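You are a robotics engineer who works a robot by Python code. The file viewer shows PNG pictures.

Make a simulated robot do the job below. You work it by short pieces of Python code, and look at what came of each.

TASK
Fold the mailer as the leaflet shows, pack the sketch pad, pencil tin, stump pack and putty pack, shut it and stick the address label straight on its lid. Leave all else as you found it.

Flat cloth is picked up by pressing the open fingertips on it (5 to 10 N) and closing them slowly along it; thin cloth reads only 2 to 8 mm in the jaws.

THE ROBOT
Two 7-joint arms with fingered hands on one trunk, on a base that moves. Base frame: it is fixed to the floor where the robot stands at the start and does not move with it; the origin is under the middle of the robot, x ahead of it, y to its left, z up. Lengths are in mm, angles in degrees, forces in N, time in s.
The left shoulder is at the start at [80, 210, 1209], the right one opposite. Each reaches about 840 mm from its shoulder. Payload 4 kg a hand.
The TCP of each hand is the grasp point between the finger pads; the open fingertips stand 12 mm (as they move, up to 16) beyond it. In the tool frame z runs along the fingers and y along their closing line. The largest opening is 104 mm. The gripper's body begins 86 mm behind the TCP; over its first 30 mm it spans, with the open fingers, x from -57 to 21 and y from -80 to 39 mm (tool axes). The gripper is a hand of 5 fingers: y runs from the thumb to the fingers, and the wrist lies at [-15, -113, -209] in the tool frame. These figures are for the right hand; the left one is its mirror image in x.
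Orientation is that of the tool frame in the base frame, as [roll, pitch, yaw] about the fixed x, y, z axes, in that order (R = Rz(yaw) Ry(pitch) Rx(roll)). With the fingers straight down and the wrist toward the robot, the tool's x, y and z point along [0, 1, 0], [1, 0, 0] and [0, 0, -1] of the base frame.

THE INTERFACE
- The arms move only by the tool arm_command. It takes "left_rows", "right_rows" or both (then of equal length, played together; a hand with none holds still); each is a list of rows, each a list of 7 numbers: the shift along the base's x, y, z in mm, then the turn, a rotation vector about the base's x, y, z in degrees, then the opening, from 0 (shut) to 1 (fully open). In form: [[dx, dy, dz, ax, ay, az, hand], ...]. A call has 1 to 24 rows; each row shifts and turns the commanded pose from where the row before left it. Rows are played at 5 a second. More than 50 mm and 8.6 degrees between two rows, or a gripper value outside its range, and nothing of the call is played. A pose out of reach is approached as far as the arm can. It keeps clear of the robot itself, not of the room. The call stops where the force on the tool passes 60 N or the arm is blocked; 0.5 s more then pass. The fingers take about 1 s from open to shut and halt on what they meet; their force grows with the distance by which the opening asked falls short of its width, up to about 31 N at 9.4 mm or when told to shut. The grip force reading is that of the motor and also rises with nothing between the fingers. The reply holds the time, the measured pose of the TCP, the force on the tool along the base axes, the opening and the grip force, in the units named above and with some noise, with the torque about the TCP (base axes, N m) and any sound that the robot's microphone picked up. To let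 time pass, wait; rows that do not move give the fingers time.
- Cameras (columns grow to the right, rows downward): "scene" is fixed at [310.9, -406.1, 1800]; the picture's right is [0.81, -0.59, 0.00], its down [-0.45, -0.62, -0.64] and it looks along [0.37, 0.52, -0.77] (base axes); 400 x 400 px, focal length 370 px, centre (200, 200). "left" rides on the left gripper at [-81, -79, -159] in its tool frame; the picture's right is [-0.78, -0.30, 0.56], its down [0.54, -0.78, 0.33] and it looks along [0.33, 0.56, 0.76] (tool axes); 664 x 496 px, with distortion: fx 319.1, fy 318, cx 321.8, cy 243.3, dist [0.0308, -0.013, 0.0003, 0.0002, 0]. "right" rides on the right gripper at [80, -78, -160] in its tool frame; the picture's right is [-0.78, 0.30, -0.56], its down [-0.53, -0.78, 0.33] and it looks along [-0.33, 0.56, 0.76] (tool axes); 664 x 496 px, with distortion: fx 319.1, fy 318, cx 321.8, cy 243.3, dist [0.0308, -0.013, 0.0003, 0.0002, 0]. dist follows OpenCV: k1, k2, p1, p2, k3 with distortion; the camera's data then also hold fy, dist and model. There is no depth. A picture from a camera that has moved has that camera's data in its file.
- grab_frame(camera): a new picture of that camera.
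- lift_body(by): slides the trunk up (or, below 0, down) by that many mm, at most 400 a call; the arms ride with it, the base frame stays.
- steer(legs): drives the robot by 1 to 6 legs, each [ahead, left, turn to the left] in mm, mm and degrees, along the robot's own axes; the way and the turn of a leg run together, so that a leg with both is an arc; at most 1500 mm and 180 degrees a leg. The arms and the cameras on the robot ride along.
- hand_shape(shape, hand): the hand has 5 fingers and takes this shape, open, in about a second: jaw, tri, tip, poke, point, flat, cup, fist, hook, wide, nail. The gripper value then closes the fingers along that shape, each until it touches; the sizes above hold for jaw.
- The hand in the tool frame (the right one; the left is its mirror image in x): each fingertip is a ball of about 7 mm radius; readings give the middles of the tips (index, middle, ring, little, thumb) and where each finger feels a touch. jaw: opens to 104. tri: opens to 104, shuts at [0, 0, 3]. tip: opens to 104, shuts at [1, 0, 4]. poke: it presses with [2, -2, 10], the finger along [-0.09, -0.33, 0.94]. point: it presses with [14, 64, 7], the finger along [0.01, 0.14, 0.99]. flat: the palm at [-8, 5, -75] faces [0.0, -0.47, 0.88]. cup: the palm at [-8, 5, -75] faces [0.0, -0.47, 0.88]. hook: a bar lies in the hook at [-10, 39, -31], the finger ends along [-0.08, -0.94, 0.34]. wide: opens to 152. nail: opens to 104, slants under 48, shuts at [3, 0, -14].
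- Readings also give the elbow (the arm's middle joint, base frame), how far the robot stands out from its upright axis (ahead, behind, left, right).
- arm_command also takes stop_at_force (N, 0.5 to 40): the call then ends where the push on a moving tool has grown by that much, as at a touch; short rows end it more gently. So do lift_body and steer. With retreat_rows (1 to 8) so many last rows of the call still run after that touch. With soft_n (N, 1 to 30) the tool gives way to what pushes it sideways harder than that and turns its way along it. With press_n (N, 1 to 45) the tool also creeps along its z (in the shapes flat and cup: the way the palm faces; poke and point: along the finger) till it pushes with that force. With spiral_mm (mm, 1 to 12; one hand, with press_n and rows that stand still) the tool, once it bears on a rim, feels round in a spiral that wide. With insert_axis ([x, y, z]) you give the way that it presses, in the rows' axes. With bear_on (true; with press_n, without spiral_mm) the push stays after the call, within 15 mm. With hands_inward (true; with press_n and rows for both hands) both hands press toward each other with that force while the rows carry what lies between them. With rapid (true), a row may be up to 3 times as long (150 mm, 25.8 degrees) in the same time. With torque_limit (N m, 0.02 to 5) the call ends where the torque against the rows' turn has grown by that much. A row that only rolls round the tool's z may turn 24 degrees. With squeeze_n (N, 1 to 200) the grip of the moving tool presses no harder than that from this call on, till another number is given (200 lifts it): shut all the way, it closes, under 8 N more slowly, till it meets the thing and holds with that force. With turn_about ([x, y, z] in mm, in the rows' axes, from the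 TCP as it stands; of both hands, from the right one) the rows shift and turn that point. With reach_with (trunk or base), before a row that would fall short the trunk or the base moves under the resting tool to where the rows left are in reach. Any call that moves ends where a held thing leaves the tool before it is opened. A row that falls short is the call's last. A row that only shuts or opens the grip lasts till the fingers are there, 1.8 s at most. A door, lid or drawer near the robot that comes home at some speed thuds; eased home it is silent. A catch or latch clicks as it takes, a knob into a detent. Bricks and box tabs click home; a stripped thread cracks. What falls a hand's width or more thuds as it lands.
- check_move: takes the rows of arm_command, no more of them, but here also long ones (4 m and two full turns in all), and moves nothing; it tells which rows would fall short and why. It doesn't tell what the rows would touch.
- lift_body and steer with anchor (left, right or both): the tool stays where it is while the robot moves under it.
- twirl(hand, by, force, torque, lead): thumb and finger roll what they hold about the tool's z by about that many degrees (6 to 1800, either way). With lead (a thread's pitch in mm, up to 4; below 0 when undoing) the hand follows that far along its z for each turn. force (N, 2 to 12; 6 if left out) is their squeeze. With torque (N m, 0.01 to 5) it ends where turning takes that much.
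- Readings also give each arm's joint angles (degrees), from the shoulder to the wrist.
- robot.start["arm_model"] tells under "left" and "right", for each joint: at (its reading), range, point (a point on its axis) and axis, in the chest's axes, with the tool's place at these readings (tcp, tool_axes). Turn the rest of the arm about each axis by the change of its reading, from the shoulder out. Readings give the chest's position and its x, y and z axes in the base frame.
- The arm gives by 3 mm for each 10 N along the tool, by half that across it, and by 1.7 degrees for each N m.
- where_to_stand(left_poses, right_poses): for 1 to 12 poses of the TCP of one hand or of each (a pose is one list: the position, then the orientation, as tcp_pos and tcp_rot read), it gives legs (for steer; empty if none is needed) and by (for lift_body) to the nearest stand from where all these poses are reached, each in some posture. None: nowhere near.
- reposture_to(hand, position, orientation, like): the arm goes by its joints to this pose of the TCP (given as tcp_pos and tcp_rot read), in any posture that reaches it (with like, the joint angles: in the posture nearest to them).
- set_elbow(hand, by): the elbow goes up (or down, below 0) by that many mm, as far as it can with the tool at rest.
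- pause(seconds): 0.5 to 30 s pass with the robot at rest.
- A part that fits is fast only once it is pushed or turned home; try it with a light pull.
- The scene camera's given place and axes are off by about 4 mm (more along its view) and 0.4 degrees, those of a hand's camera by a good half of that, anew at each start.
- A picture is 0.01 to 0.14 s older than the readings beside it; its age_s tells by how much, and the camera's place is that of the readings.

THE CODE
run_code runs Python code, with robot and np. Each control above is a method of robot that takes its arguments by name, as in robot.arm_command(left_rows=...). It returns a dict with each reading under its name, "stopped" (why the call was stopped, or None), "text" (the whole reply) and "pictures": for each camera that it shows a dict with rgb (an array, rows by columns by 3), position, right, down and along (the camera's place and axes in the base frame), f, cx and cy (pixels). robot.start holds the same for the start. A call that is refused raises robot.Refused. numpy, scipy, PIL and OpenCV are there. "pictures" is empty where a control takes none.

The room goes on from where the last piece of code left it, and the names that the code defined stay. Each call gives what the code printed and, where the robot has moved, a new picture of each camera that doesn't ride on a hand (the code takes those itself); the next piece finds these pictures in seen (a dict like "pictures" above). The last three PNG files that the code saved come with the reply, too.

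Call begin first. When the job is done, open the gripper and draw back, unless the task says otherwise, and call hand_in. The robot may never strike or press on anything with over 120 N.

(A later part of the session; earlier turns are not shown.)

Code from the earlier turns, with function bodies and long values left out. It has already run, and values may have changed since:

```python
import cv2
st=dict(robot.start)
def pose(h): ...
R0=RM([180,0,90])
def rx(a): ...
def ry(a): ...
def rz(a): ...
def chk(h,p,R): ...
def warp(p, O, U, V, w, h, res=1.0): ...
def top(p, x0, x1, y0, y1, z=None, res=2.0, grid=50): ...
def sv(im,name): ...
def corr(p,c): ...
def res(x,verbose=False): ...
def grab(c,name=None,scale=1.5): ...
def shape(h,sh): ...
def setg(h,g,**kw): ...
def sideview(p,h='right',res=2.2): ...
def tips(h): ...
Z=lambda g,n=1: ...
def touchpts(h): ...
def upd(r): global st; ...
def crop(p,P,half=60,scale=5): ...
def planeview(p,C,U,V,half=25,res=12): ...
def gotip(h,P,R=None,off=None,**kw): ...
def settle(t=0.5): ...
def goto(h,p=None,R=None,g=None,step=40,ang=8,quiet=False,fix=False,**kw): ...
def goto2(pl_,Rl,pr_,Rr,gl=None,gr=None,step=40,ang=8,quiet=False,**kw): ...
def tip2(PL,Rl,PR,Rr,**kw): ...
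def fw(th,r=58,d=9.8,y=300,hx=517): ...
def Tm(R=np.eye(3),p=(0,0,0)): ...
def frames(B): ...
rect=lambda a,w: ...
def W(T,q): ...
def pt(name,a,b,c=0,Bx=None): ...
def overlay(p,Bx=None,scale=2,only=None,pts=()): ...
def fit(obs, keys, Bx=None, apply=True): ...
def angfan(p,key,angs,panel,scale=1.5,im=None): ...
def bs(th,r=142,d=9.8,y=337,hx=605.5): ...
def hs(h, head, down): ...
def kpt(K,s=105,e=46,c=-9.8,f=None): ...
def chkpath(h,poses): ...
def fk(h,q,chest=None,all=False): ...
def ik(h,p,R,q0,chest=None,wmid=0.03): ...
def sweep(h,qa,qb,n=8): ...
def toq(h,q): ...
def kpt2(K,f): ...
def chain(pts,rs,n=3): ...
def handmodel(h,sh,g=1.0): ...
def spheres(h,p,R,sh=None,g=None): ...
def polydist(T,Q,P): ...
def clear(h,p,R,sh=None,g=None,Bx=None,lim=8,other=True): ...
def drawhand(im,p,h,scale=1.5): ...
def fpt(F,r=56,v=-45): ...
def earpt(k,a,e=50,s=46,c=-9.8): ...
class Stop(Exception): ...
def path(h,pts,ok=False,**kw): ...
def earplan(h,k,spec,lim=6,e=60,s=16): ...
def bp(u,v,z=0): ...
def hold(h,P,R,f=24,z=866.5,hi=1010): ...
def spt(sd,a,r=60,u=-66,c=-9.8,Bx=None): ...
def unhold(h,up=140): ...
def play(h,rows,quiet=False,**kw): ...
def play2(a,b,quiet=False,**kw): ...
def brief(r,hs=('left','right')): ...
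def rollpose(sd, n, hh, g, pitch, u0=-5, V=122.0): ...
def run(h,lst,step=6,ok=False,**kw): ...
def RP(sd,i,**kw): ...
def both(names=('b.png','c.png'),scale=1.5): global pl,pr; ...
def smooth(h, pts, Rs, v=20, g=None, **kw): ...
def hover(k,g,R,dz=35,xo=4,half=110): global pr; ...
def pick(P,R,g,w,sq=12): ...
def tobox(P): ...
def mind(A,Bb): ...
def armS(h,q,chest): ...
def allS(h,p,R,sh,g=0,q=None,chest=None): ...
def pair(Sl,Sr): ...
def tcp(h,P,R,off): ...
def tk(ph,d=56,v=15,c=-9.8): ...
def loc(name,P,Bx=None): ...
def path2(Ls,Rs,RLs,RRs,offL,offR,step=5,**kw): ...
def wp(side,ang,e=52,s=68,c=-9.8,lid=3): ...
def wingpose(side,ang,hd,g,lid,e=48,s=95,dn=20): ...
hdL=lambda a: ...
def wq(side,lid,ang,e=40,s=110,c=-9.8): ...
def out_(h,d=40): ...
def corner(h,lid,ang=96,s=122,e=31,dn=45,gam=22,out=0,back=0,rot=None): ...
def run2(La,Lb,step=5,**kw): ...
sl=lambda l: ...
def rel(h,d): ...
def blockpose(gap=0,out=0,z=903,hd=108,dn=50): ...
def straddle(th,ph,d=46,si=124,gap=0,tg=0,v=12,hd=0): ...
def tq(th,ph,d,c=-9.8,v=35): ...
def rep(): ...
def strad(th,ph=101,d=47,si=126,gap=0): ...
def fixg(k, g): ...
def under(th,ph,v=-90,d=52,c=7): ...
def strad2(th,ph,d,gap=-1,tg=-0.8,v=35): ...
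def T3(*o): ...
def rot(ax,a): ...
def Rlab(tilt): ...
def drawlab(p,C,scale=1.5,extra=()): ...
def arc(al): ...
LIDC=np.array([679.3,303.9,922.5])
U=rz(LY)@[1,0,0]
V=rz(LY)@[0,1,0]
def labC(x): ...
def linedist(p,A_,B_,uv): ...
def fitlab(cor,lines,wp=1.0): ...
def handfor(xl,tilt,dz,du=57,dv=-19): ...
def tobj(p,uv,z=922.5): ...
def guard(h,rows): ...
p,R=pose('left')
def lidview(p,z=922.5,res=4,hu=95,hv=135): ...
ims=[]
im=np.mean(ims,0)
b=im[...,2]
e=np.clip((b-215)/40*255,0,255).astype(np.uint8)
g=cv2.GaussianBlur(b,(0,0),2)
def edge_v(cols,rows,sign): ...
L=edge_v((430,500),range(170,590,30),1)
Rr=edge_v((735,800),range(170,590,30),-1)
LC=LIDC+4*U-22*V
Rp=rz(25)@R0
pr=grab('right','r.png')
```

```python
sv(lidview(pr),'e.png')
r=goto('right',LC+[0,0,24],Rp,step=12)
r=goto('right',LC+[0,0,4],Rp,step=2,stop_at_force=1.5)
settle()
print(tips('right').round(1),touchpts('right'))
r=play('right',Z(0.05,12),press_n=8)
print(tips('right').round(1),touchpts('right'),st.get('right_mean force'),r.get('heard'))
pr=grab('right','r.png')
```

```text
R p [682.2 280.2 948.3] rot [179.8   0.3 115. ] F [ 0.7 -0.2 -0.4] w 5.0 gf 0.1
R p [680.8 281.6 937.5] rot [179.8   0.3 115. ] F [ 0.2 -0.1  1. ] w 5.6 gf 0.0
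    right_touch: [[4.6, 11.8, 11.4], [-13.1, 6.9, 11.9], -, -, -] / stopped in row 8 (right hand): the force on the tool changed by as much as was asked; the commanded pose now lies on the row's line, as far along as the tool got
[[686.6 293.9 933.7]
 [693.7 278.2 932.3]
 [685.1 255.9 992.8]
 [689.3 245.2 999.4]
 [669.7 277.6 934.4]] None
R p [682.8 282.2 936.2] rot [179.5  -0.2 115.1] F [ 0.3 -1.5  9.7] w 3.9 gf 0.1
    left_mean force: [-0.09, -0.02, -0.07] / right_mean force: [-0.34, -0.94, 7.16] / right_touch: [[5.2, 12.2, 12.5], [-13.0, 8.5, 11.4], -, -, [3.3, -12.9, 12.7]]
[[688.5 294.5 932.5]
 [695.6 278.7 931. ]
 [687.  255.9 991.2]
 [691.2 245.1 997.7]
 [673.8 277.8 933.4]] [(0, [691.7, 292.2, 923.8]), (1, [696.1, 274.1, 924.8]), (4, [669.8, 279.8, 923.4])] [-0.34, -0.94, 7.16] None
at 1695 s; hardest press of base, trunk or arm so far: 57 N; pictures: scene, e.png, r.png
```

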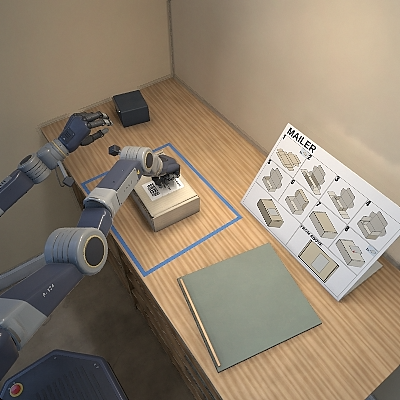

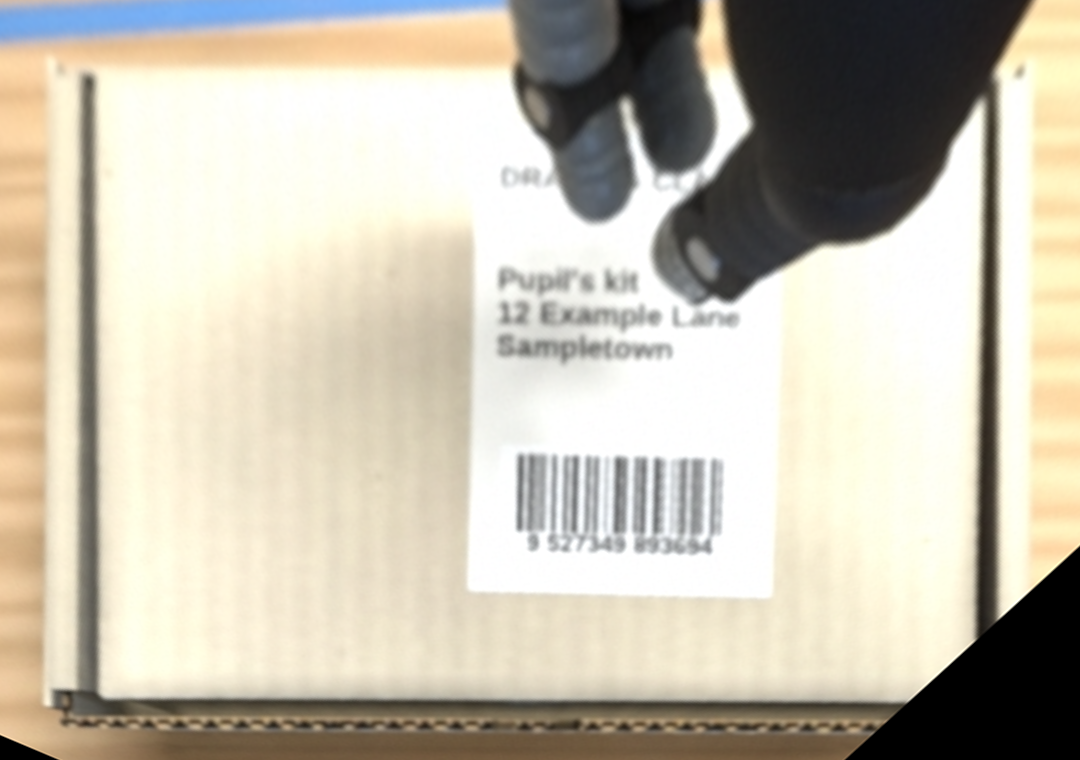

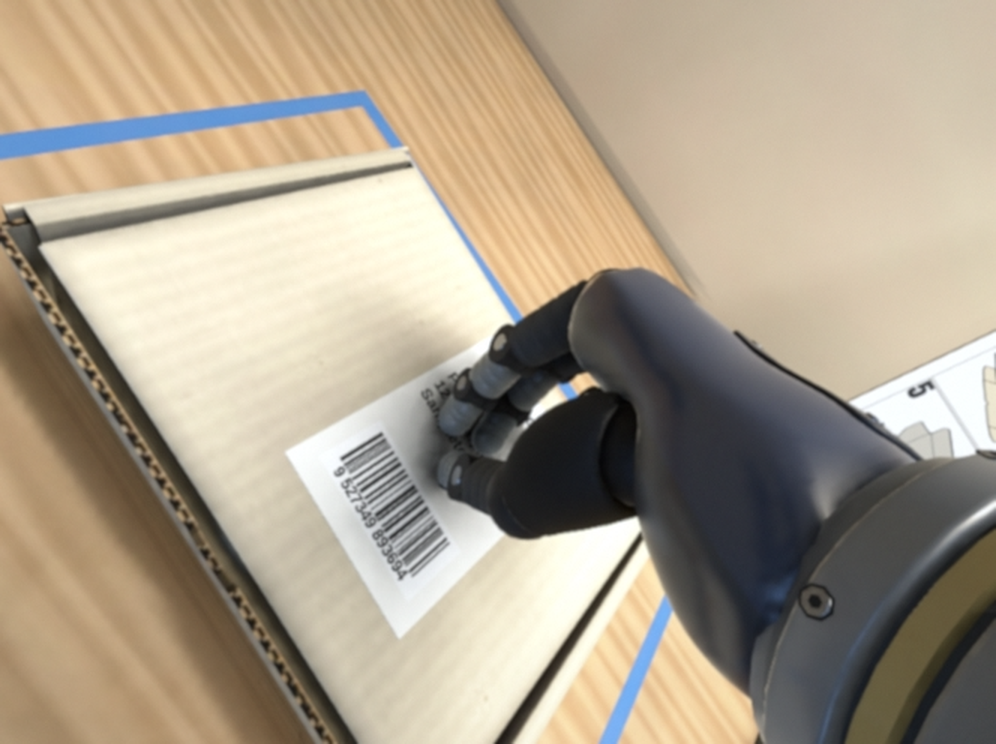

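```python
p,R=pose('right')
r=goto('right',p+[0,0,20],step=5)
settle()
LC=LIDC+2.5*U-21.5*V
for nm,Rq in [('a',rz(25)@ry(-15)@R0),('b',rz(35)@ry(-15)@R0),('c',rz(35)@ry(-22)@R0)]:
    print(nm,Rq[:,2].round(2))
    chkpath('right',[(LC+[0,0,30],Rq),(LC+42*U+22*V+[0,0,30],Rq),(LC+42*U+22*V+[0,0,10],Rq),(LC-42*U+22*V+[0,0,10],Rq),(LC-42*U-22*V+[0,0,10],Rq)])
print(st['stands out'],st['robot x, y, heading'])
```

```text
R p [680.7 281.  947.9] rot [180.   -0.3 114.9] F [0.1 0.3 1.4] w 4.9 gf 0.2
a [ 0.2  0.1 -1. ]
right hand would fall short: row 3 (row 3: joint 4 at its end (1 is at the shoulder); short by 11.0 mm and 0.0 degrees; another posture of the arm reaches the last pose; with reach_with the robot looks for a place from which the rows are in reach)
right 
b [ 0.2  0.1 -1. ]
right hand would fall short: row 3 (row 3: joint 4 at its end (1 is at the shoulder); short by 11.0 mm and 0.0 degrees; another posture of the arm reaches the last pose; with reach_with the robot looks for a place from which the rows are in reach)
right 
c [ 0.3  0.2 -0.9]
every row is in reach
right 
[706.0, 270.0, 416.0, 298.0] [27.3, 84.5, -0.0]
at 1697 s; hardest press of base, trunk or arm so far: 57 N; pictures: scene
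```

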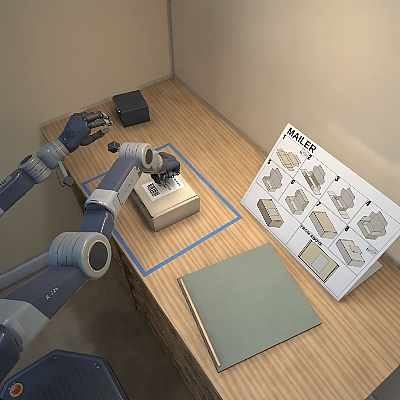

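```python
p,R=pose('right')
smooth('right',[p+[0,-60,50]],[Rp],v=20)
r=upd(robot.steer(legs=[[0,100,0]])); brief(r); print(r['stopped'],st['robot x, y, heading'])
settle()
Rq=rz(20)@R0
chkpath('right',[(LC+[0,0,30],Rq),(LC+42*U+22*V+[0,0,30],Rq),(LC+42*U+22*V+[0,0,8],Rq),(LC-42*U+22*V+[0,0,8],Rq),(LC-42*U-22*V+[0,0,8],Rq)])
pr=grab('right'); sv(lidview(pr),'e.png')
```

```text
R p [ 681.4  221.3 1001.4] rot [179.8   0.3 115. ] F [ 0.6 -0.8  0.3] w 4.9 gf 0.0
L p [ 610.5  555.6 1081.9] rot [109.7 -12.6  97.4] F [0.  0.2 0.6] w 15.4 gf 0.1
R p [ 682.1  321.4 1000.3] rot [180.    0.3 115.1] F [ 0.3 -1.2 -0.4] w 4.9 gf 0.1
None [29.3, 178.7, -0.2]
every row is in reach
right
at 1701 s; hardest press of base, trunk or arm so far: 57 N; pictures: scene, e.png
```

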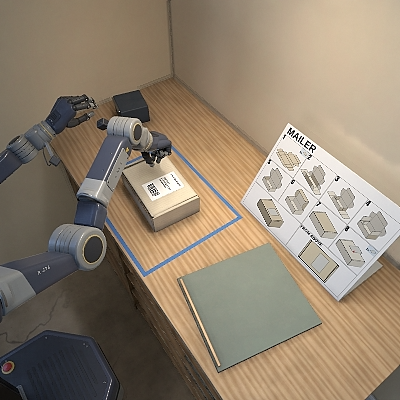

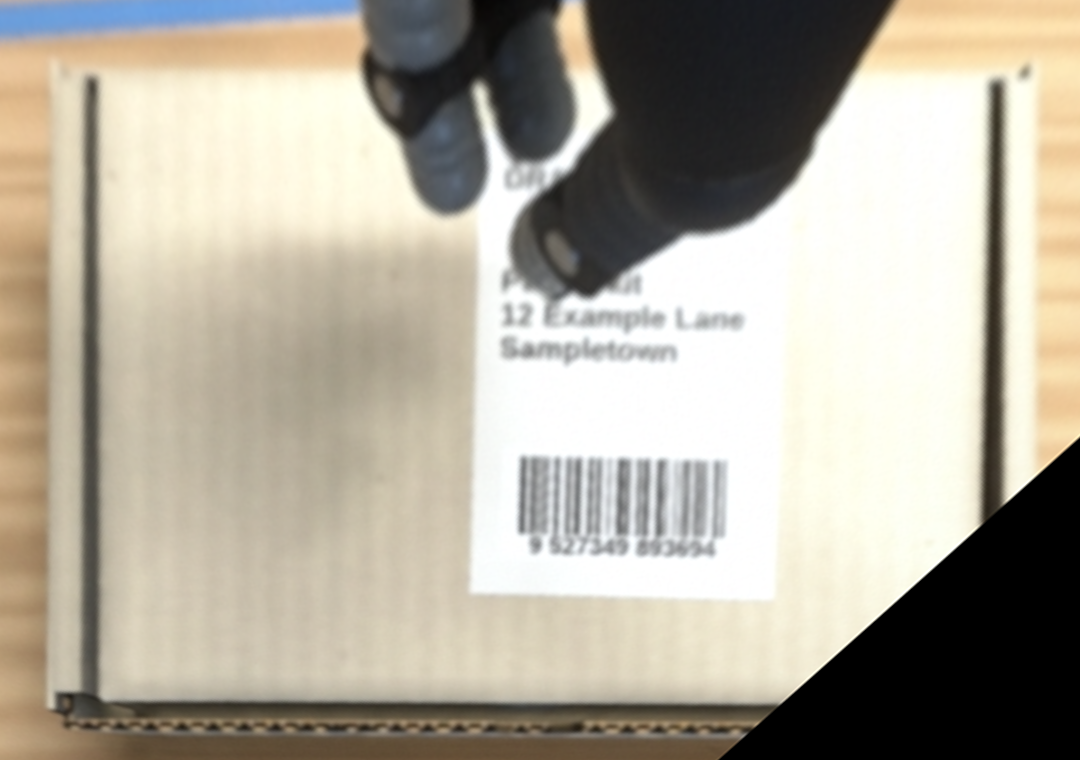

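```python
def presslab(u,v,F=8,n=9):
    P=LC+u*U+v*V
    smooth('right',[P+[0,0,26]],[Rq],v=18,quiet=True)
    goto('right',P+[0,0,4],Rq,step=2,stop_at_force=1.5,quiet=True)
    r=play('right',Z(0.05,n),press_n=F,quiet=True)
    t=touchpts('right')
    print((u,v),'F',r.get('right_mean force'),r.get('heard'),[(i,round(float((np.array(q)-LC)@U)),round(float((np.array(q)-LC)@V)),q[2]) for i,q in (t or [])])
    p,R=pose('right')
    play('right',[[0,0,4,0,0,0,0.05]]*4,quiet=True)
for u,v in [(37,-22),(37,20),(0,20),(-37,20),(-37,-22),(0,-22)]:
    presslab(u,v)
settle()
pr=grab('right','r.png'); sv(lidview(pr),'e.png')
```

```text
R p [715.6 255.9 937.7] rot [-179.8   -0.1  109.9] F [ 1.2 -0.1  0.7] w 5.3 gf 0.2
    right_touch: [-, [-12.2, 6.8, 12.2], -, -, -] / stopped in row 9 (right hand): the force on the tool changed by as much as was asked; the commanded pose now lies on the row's line, as far along as the tool got
(37, -22) F [-0.59, -0.55, 6.94] None [(0, 46, -13, 926.1), (1, 51, -30, 925.4)]
R p [719.2 299.  938.3] rot [179.7   0.2 110. ] F [0.4 0.5 0. ] w 5.7 gf 0.1
    stopped in row 9 (right hand): the force on the tool changed by as much as was asked; the commanded pose now lies on the row's line, as far along as the tool got
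(37, 20) F [-0.74, -0.27, 6.35] None [(0, 45, 31, 925.3), (1, 49, 13, 925.2), (4, 30, 23, 926.3)]
R p [681.  301.4 937. ] rot [-180.     0.1  110. ] F [0.3 0.3 0.2] w 5.4 gf 0.0
    stopped in row 8 (right hand): the force on the tool changed by as much as was asked; the commanded pose now lies on the row's line, as far along as the tool got
(0, 20) F [-0.25, -0.4, 7.2] None [(0, 7, 30, 923.3), (1, 11, 13, 923.8)]
R p [643.5 306.1 936.2] rot [-179.7    0.1  110.1] F [0.4 0.3 0.5] w 5.4 gf 0.1
    stopped in row 9 (right hand): the force on the tool changed by as much as was asked; the commanded pose now lies on the row's line, as far along as the tool got
(-37, 20) F [-0.37, 0.06, 6.91] None [(0, -27, 30, 922.0), (1, -23, 11, 923.9), (4, -49, 19, 922.7)]
R p [642.7 263.5 936. ] rot [-179.6    0.1  109.6] F [0.  0.1 0.1] w 6.0 gf 0.1
    stopped in row 9 (right hand): the force on the tool changed by as much as was asked; the commanded pose now lies on the row's line, as far along as the tool got
(-37, -22) F [0.79, -0.83, 7.01] None [(0, -27, -13, 922.8), (1, -23, -31, 922.3)]
R p [677.6 260.2 935.6] rot [179.8   0.1 110.1] F [ 0.1  0.6 -0.1] w 5.1 gf 0.0
    right_touch: [[5.3, 11.2, 11.1], -, -, -, -] / stopped in row 8 (right hand): the force on the tool changed by as much as was asked; the commanded pose now lies on the row's line, as far along as the tool got
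(0, -22) F [0.1, -0.79, 6.81] None [(0, 9, -12, 924.4), (1, 12, -30, 923.9)]
at 1751 s; hardest press of base, trunk or arm so far: 57 N; pictures: scene, r.png, e.png
```

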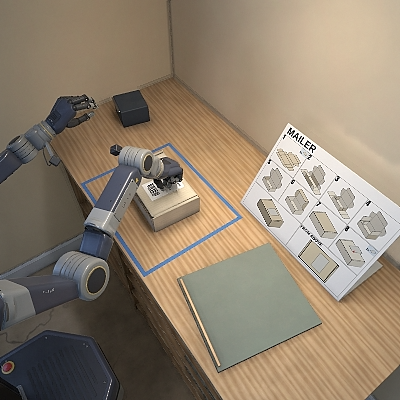

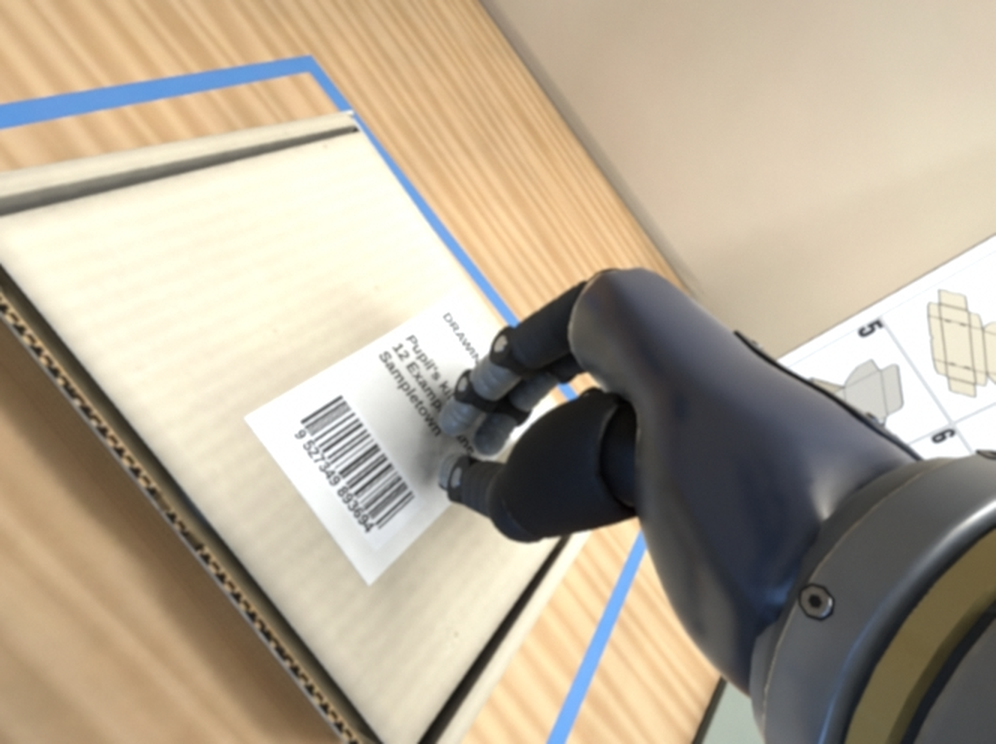

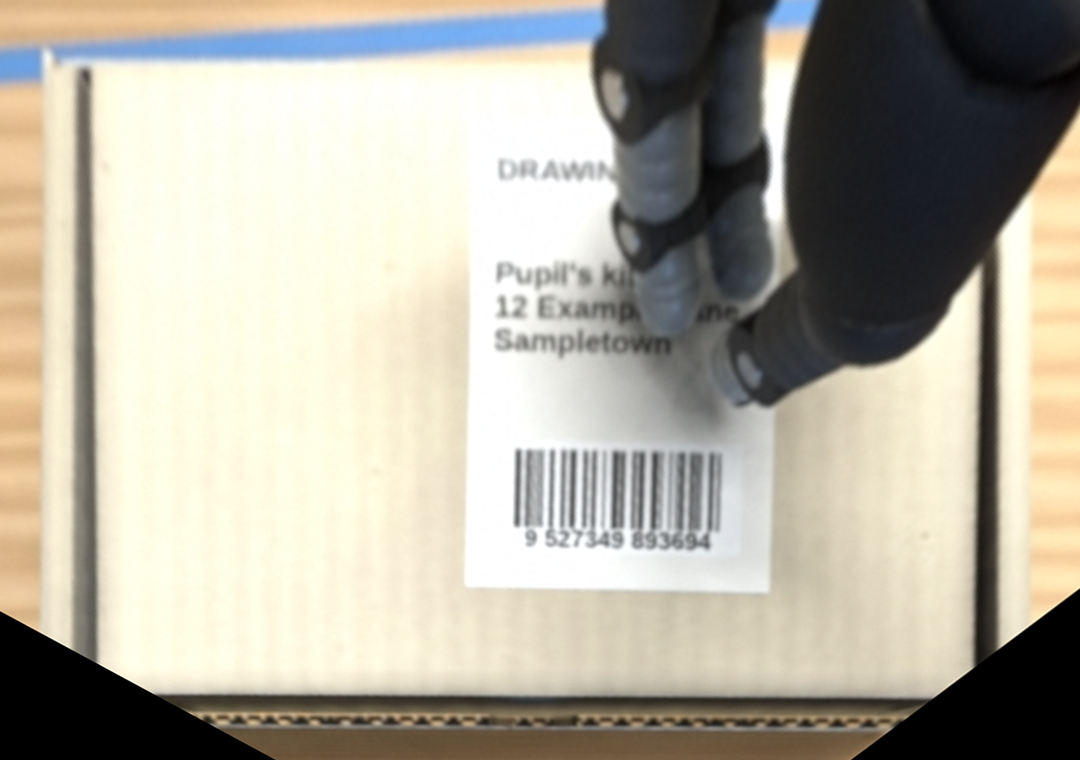

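```python
for u,v in [(-53,19),(-53,-22),(-25,0),(25,0)]:
    presslab(u,v,F=9,n=11)
P=LC-10*U+5*V
smooth('right',[P+[0,0,26]],[Rq],v=18,quiet=True); settle()
pa=grab('right'); A=lidview(pa)
goto('right',P+[0,0,4],Rq,step=2,stop_at_force=1.5,quiet=True)
play('right',Z(0.05,3),press_n=4,quiet=True)
r=play('right',[list(-1.0*V)+[0,0,0,0.05]]*8,press_n=4)
print(touchpts('right'))
play('right',[[0,0,4,0,0,0,0.05]]*4,quiet=True)
smooth('right',[P+[0,0,26]],[Rq],v=18,quiet=True); settle()
pb=grab('right'); Bv=lidview(pb)
sv(np.vstack([A[380:],Bv[380:]]),'e.png')
```

```text
R p [629.  305.4 934.3] rot [-179.9    0.1  110. ] F [-0.3  0.4  0. ] w 4.9 gf 0.1
    stopped in row 9 (right hand): the force on the tool changed by as much as was asked; the commanded pose now lies on the row's line, as far along as the tool got
(-53, 19) F [-0.3, -1.36, 8.11] None [(0, -44, 29, 922.2), (1, -41, 10, 921.9)]
R p [625.1 265.3 934.4] rot [-179.9    0.   110. ] F [ 0.1 -0.3  0.8] w 5.9 gf 0.1
    stopped in row 9 (right hand): the force on the tool changed by as much as was asked; the commanded pose now lies on the row's line, as far along as the tool got
(-53, -22) F [-0.29, 0.65, 8.18] None [(0, -45, -12, 922.1), (1, -42, -29, 922.6)]
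R p [654.9 284.1 936.7] rot [-179.8   -0.2  109.7] F [ 0.8 -0.4  0.1] w 5.9 gf 0.0
    right_touch: [[4.8, 12.5, 12.1], -, -, -, -] / stopped in row 8 (right hand): the force on the tool changed by as much as was asked; the commanded pose now lies on the row's line, as far along as the tool got
(-25, 0) F [0.58, -0.4, 7.98] None [(0, -15, 10, 922.4), (1, -13, -8, 924.0), (4, -38, -2, 923.3)]
R p [705.3 280.4 937.4] rot [179.9   0.1 110.1] F [-0.7 -0.4  0.8] w 6.4 gf 0.0
    stopped in row 8 (right hand): the force on the tool changed by as much as was asked; the commanded pose now lies on the row's line, as far along as the tool got
(25, 0) F [-1.29, -0.88, 7.93] None [(0, 35, 9, 925.1), (1, 39, -8, 925.9), (4, 14, 0, 923.9)]
R p [670.1 288.2 935.8] rot [-179.8   -0.1  110.2] F [ 0.   0.7 -0.3] w 8.0 gf 0.2
    stopped in row 9 (right hand): the force on the tool changed by as much as was asked; the commanded pose now lies on the row's line, as far along as the tool got
R p [669.6 282.3 935.9] rot [179.5  -0.3 110.1] F [0.4 1.4 6.1] w 5.1 gf 0.1
    right_touch: [[5.2, 11.6, 12.9], [-13.0, 8.5, 11.8], -, -, [3.1, -14.1, 12.1]]
[(0, [678.8, 291.3, 923.1]), (1, [682.1, 273.1, 924.1]), (4, [655.4, 280.5, 923.7])]
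at 1796 s; hardest press of base, trunk or arm so far: 57 N; pictures: scene, e.png
```

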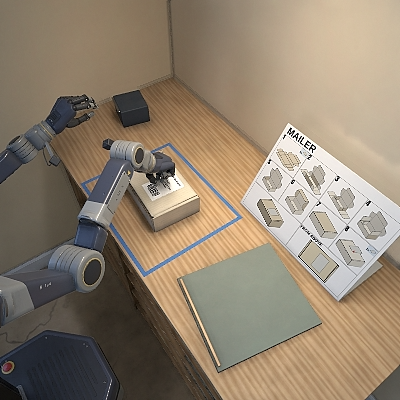

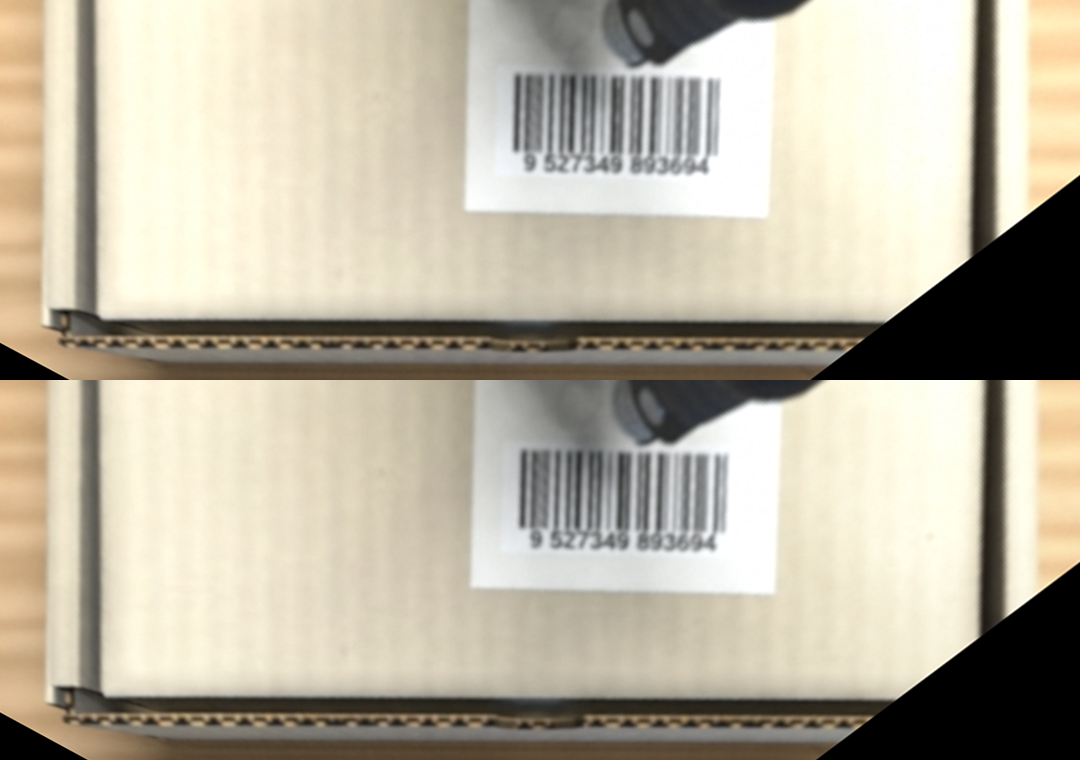

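```python
p,R=pose('right')
smooth('right',[p+[0,0,50]],[Rq],v=20,quiet=True)
smooth('right',[[650,110,1060]],[rz(30)@ry(-8)@R0],v=30,g=1.0)
settle()
pr=grab('right','r.png'); sv(lidview(pr),'e.png')
ps=grab('scene'); sv(crop(ps,[676,305,900],60,7),'s.png')
```

```text
R p [ 650.9  109.4 1058.8] rot [172.1  -0.1 119.7] F [-0.5 -0.5  0.1] w 103.8 gf 0.1
at 1802 s; hardest press of base, trunk or arm so far: 57 N; pictures: scene, r.png, e.png, s.png
```

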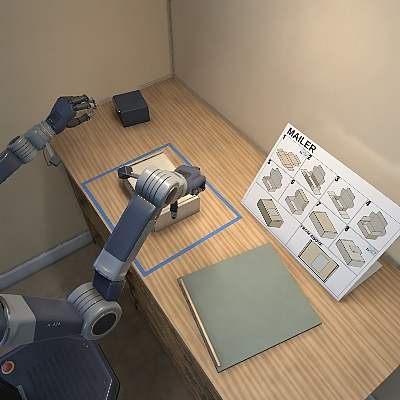

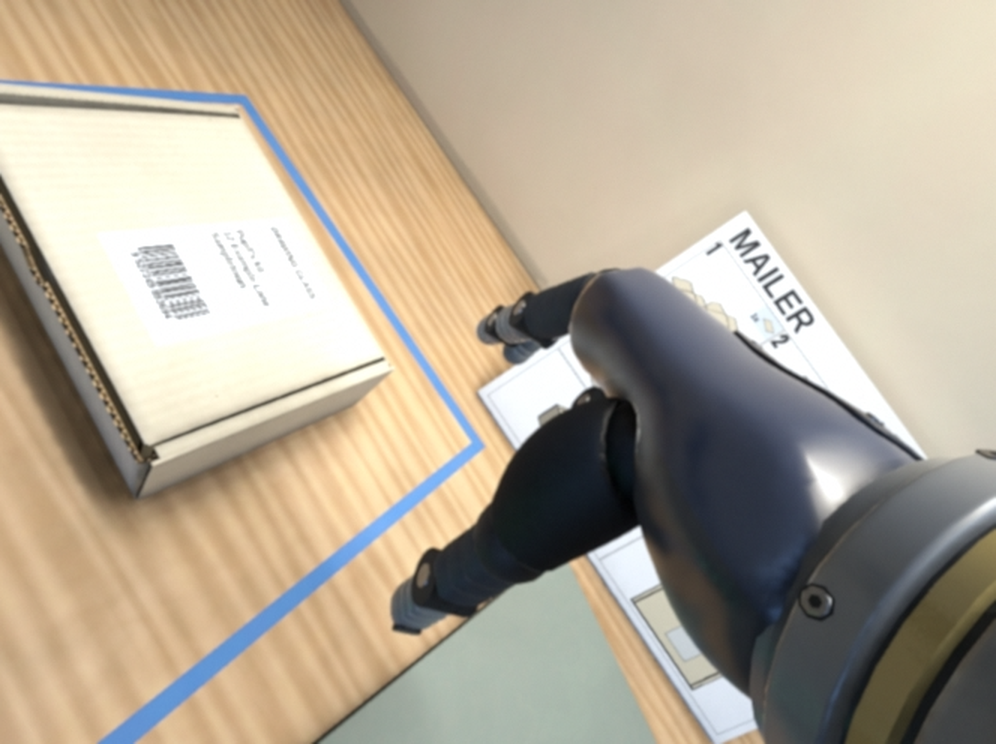

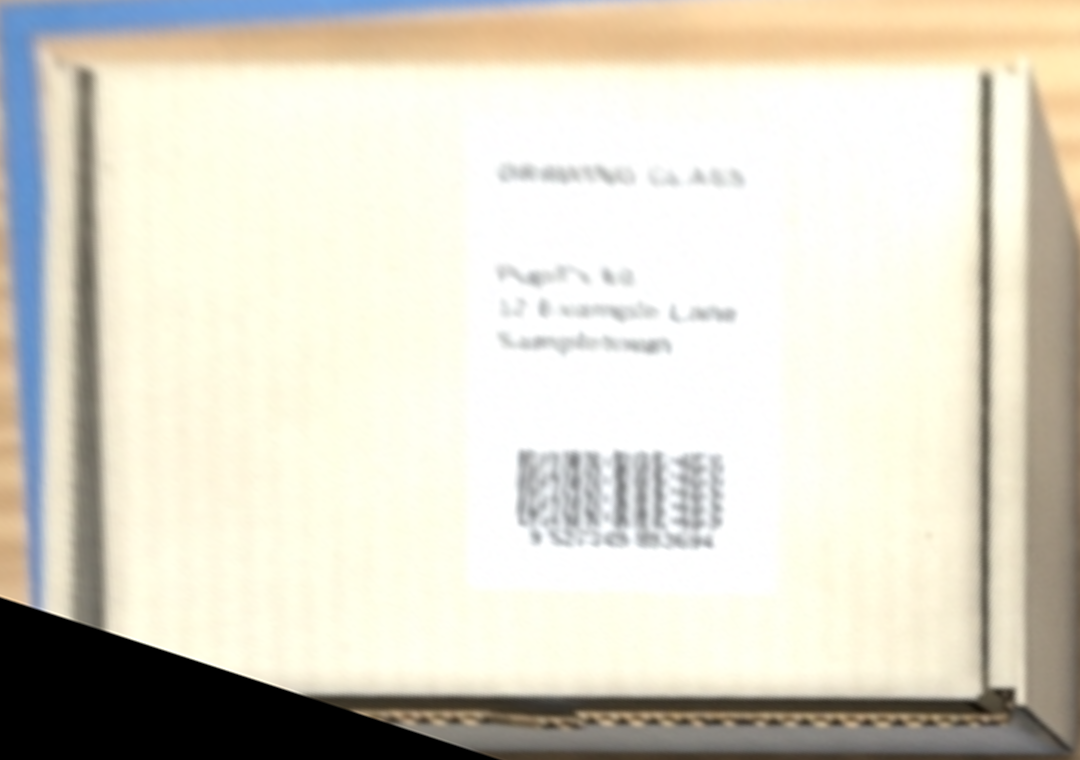

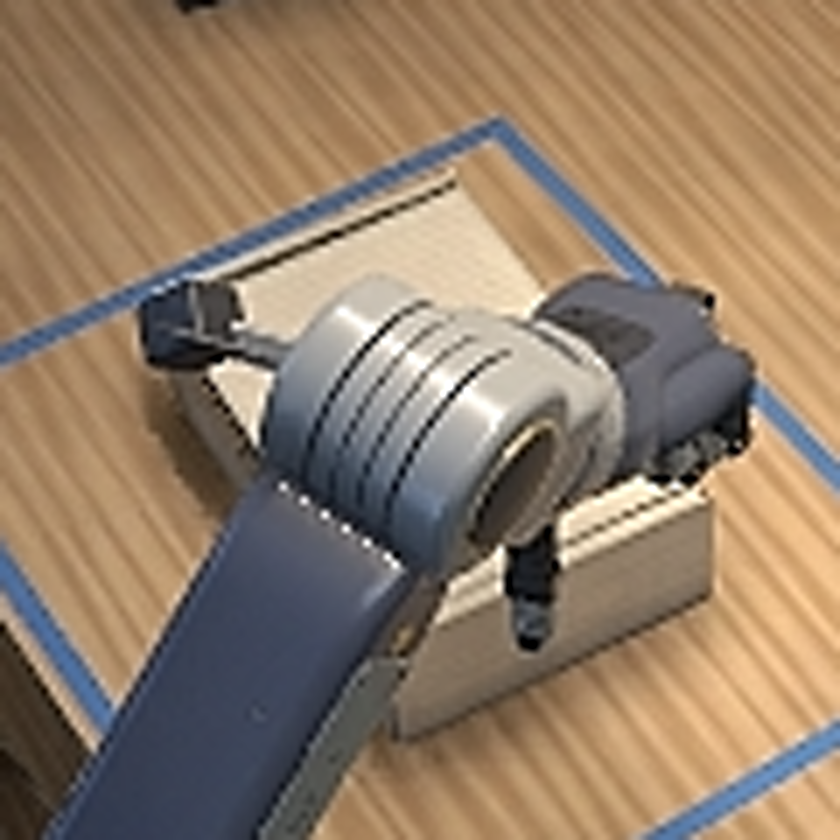

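```python
play('left',Z(1.0,6))
smooth('right',[[600,-110,1080]],[rz(-15)@ry(-15)@R0],v=30,g=1.0)
settle()
pr=grab('right','r.png',scale=2)
ps=grab('scene')
s0=robot.start['pictures']['scene']['rgb']
sv(cv2.resize(np.hstack([s0,ps['rgb']]),None,fx=2,fy=2,interpolation=cv2.INTER_CUBIC),'cmp.png')
sv(crop(ps,[676,305,900],60,7),'s.png')
```

```text
L p [ 609.8  554.8 1081.9] rot [109.7 -12.6  97.4] F [-0.3  0.3 -0.4] w 97.4 gf 0.0
    left_mean force: [0.0, 0.06, 0.04] / right_mean force: [-0.03, 0.01, -0.02]
R p [ 599.4 -111.2 1082.5] rot [165.1   0.3  75.1] F [ 0.7 -0.1  0. ] w 103.8 gf 0.2
at 1814 s; hardest press of base, trunk or arm so far: 57 N; pictures: scene, r.png, cmp.png, s.png
```

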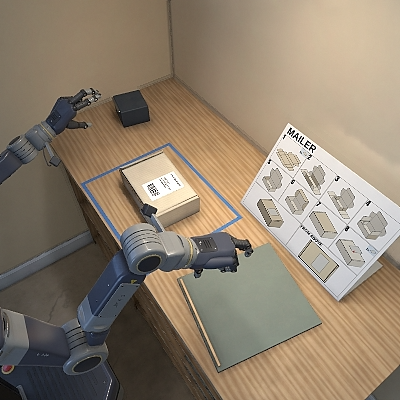

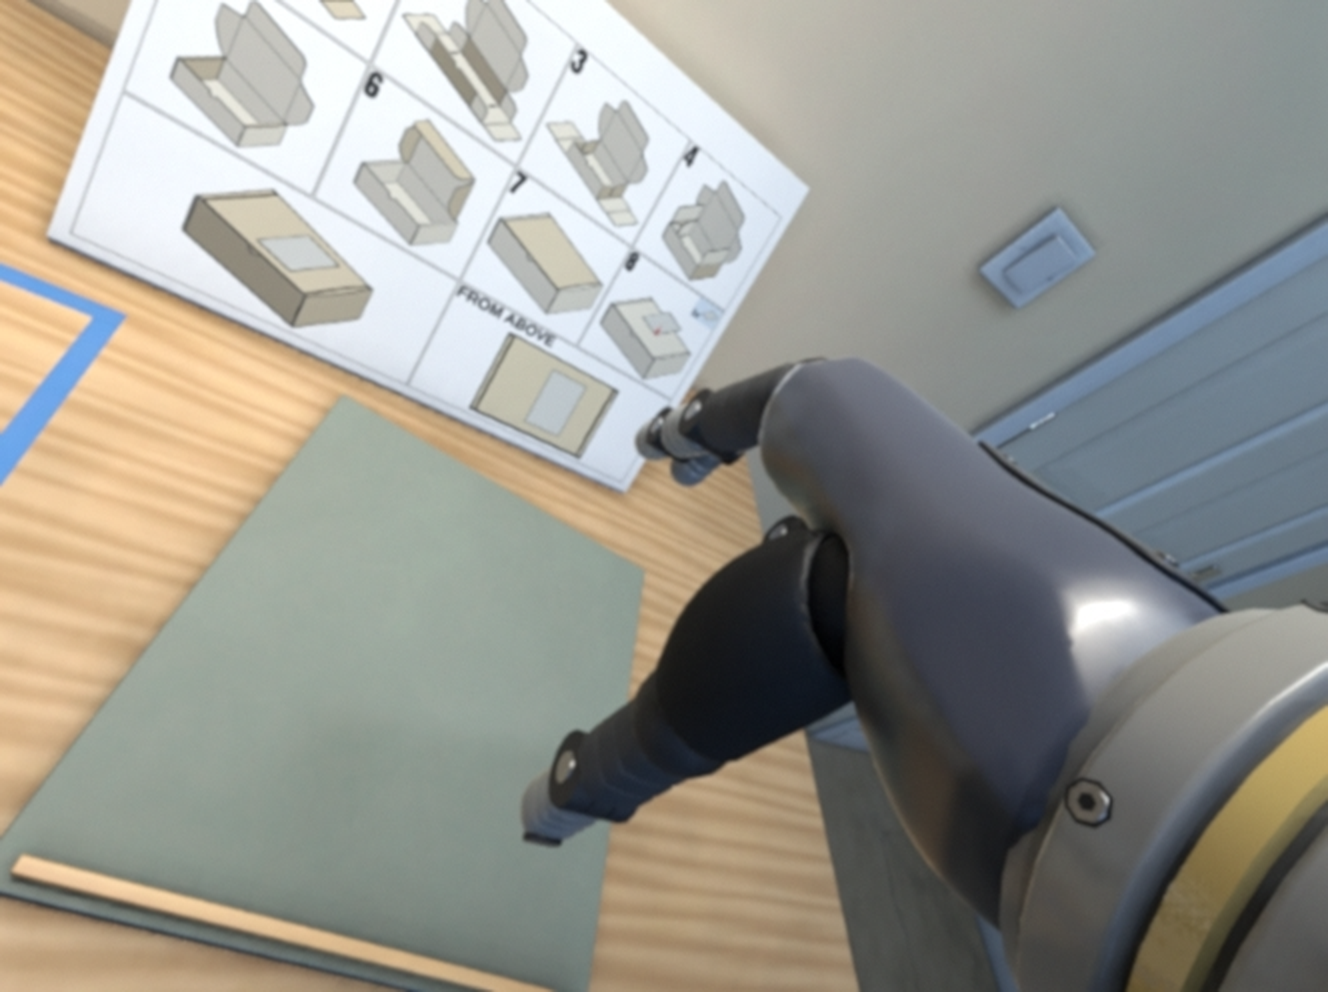

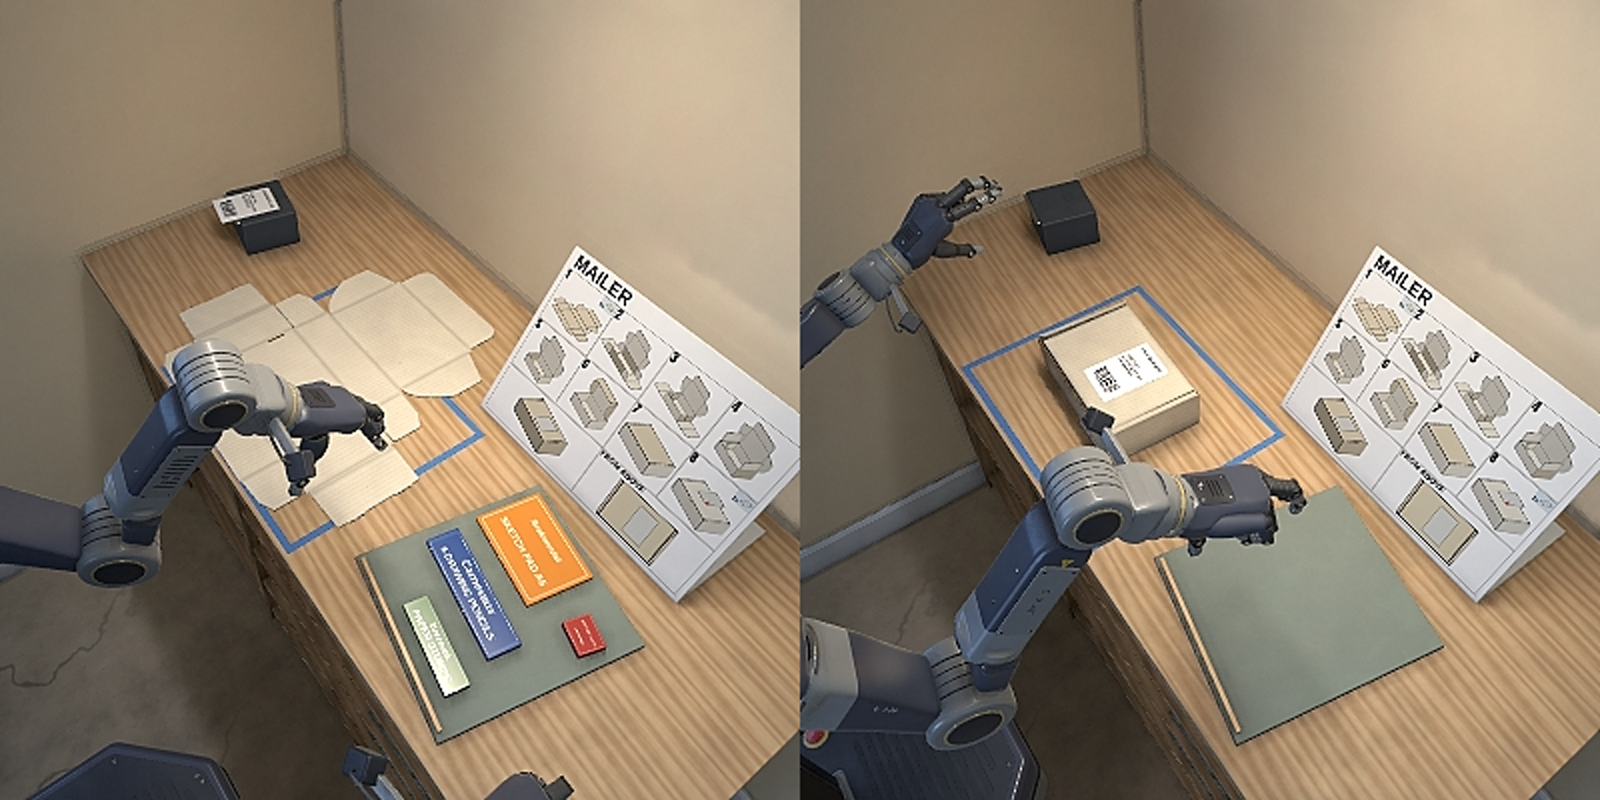

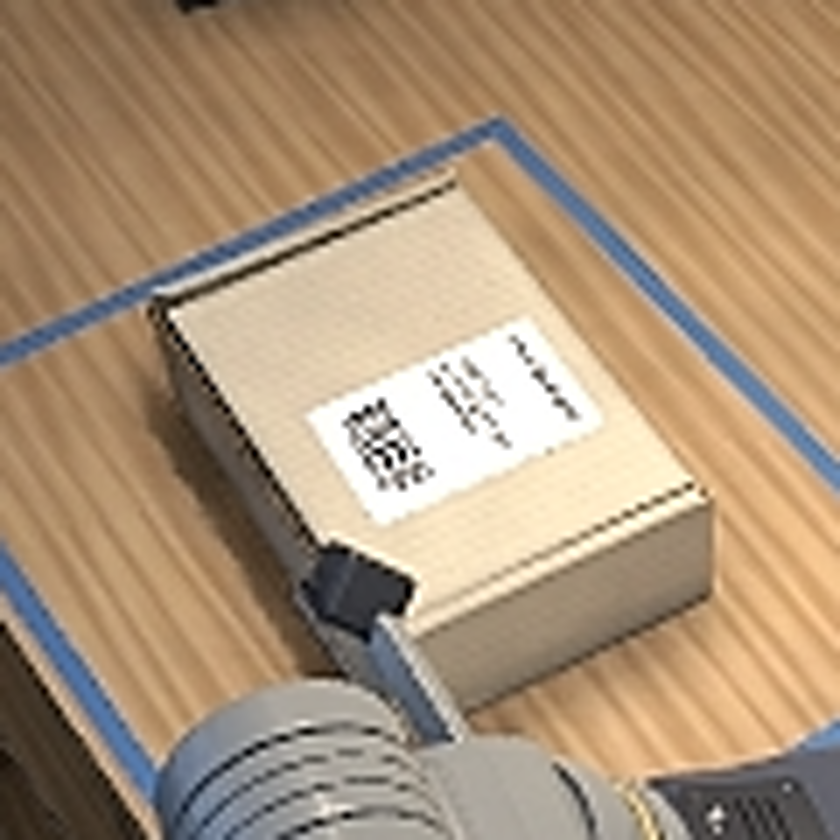

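```python
smooth('right',[[560,-170,1100]],[rz(-5)@ry(-15)@R0],v=30,g=1.0)
upd(robot.pause(seconds=12))
ps=grab('scene'); sv(crop(ps,[676,305,900],60,7),'s.png')
print(st['left_gripper_width'],st['right_gripper_width'],st['left_force'],st['right_force'])
```

```text
R p [ 560.2 -167.8 1101. ] rot [164.9   0.1  85.1] F [-0.5  1.5  0.9] w 103.8 gf 0.1
97.4 103.8 [-0.4, -0.3, -0.5] [-0.2, -0.3, 0.2]
at 1830 s; hardest press of base, trunk or arm so far: 57 N; pictures: scene, s.png
```

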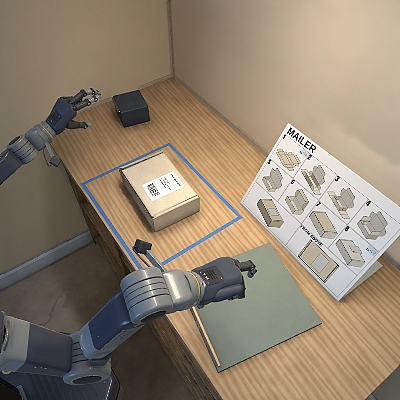

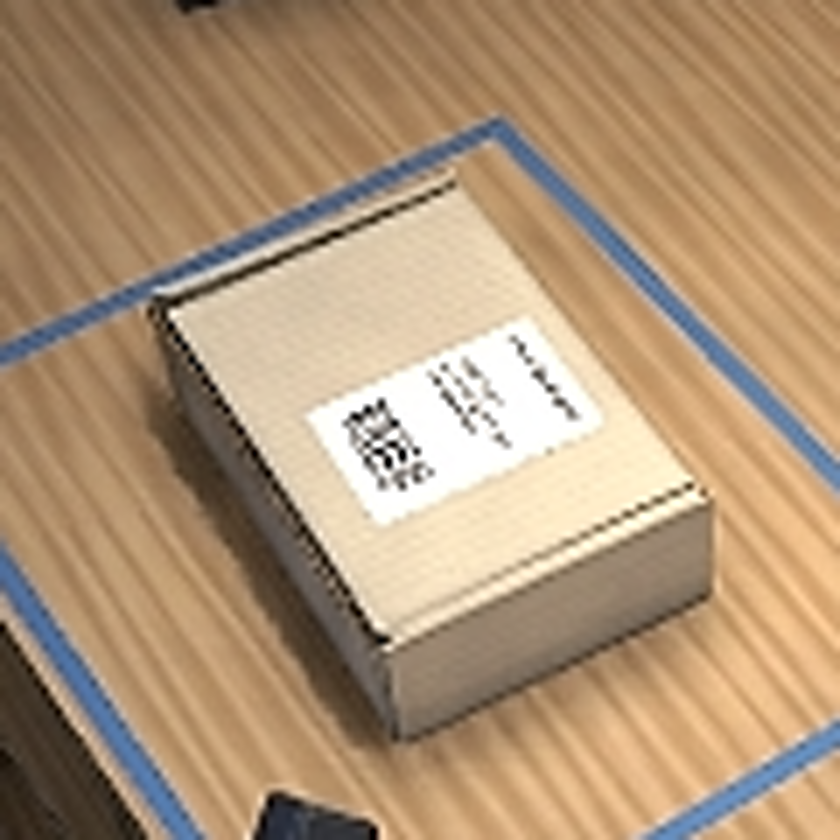

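Request:
hand_in()

```text
Handed in.
```

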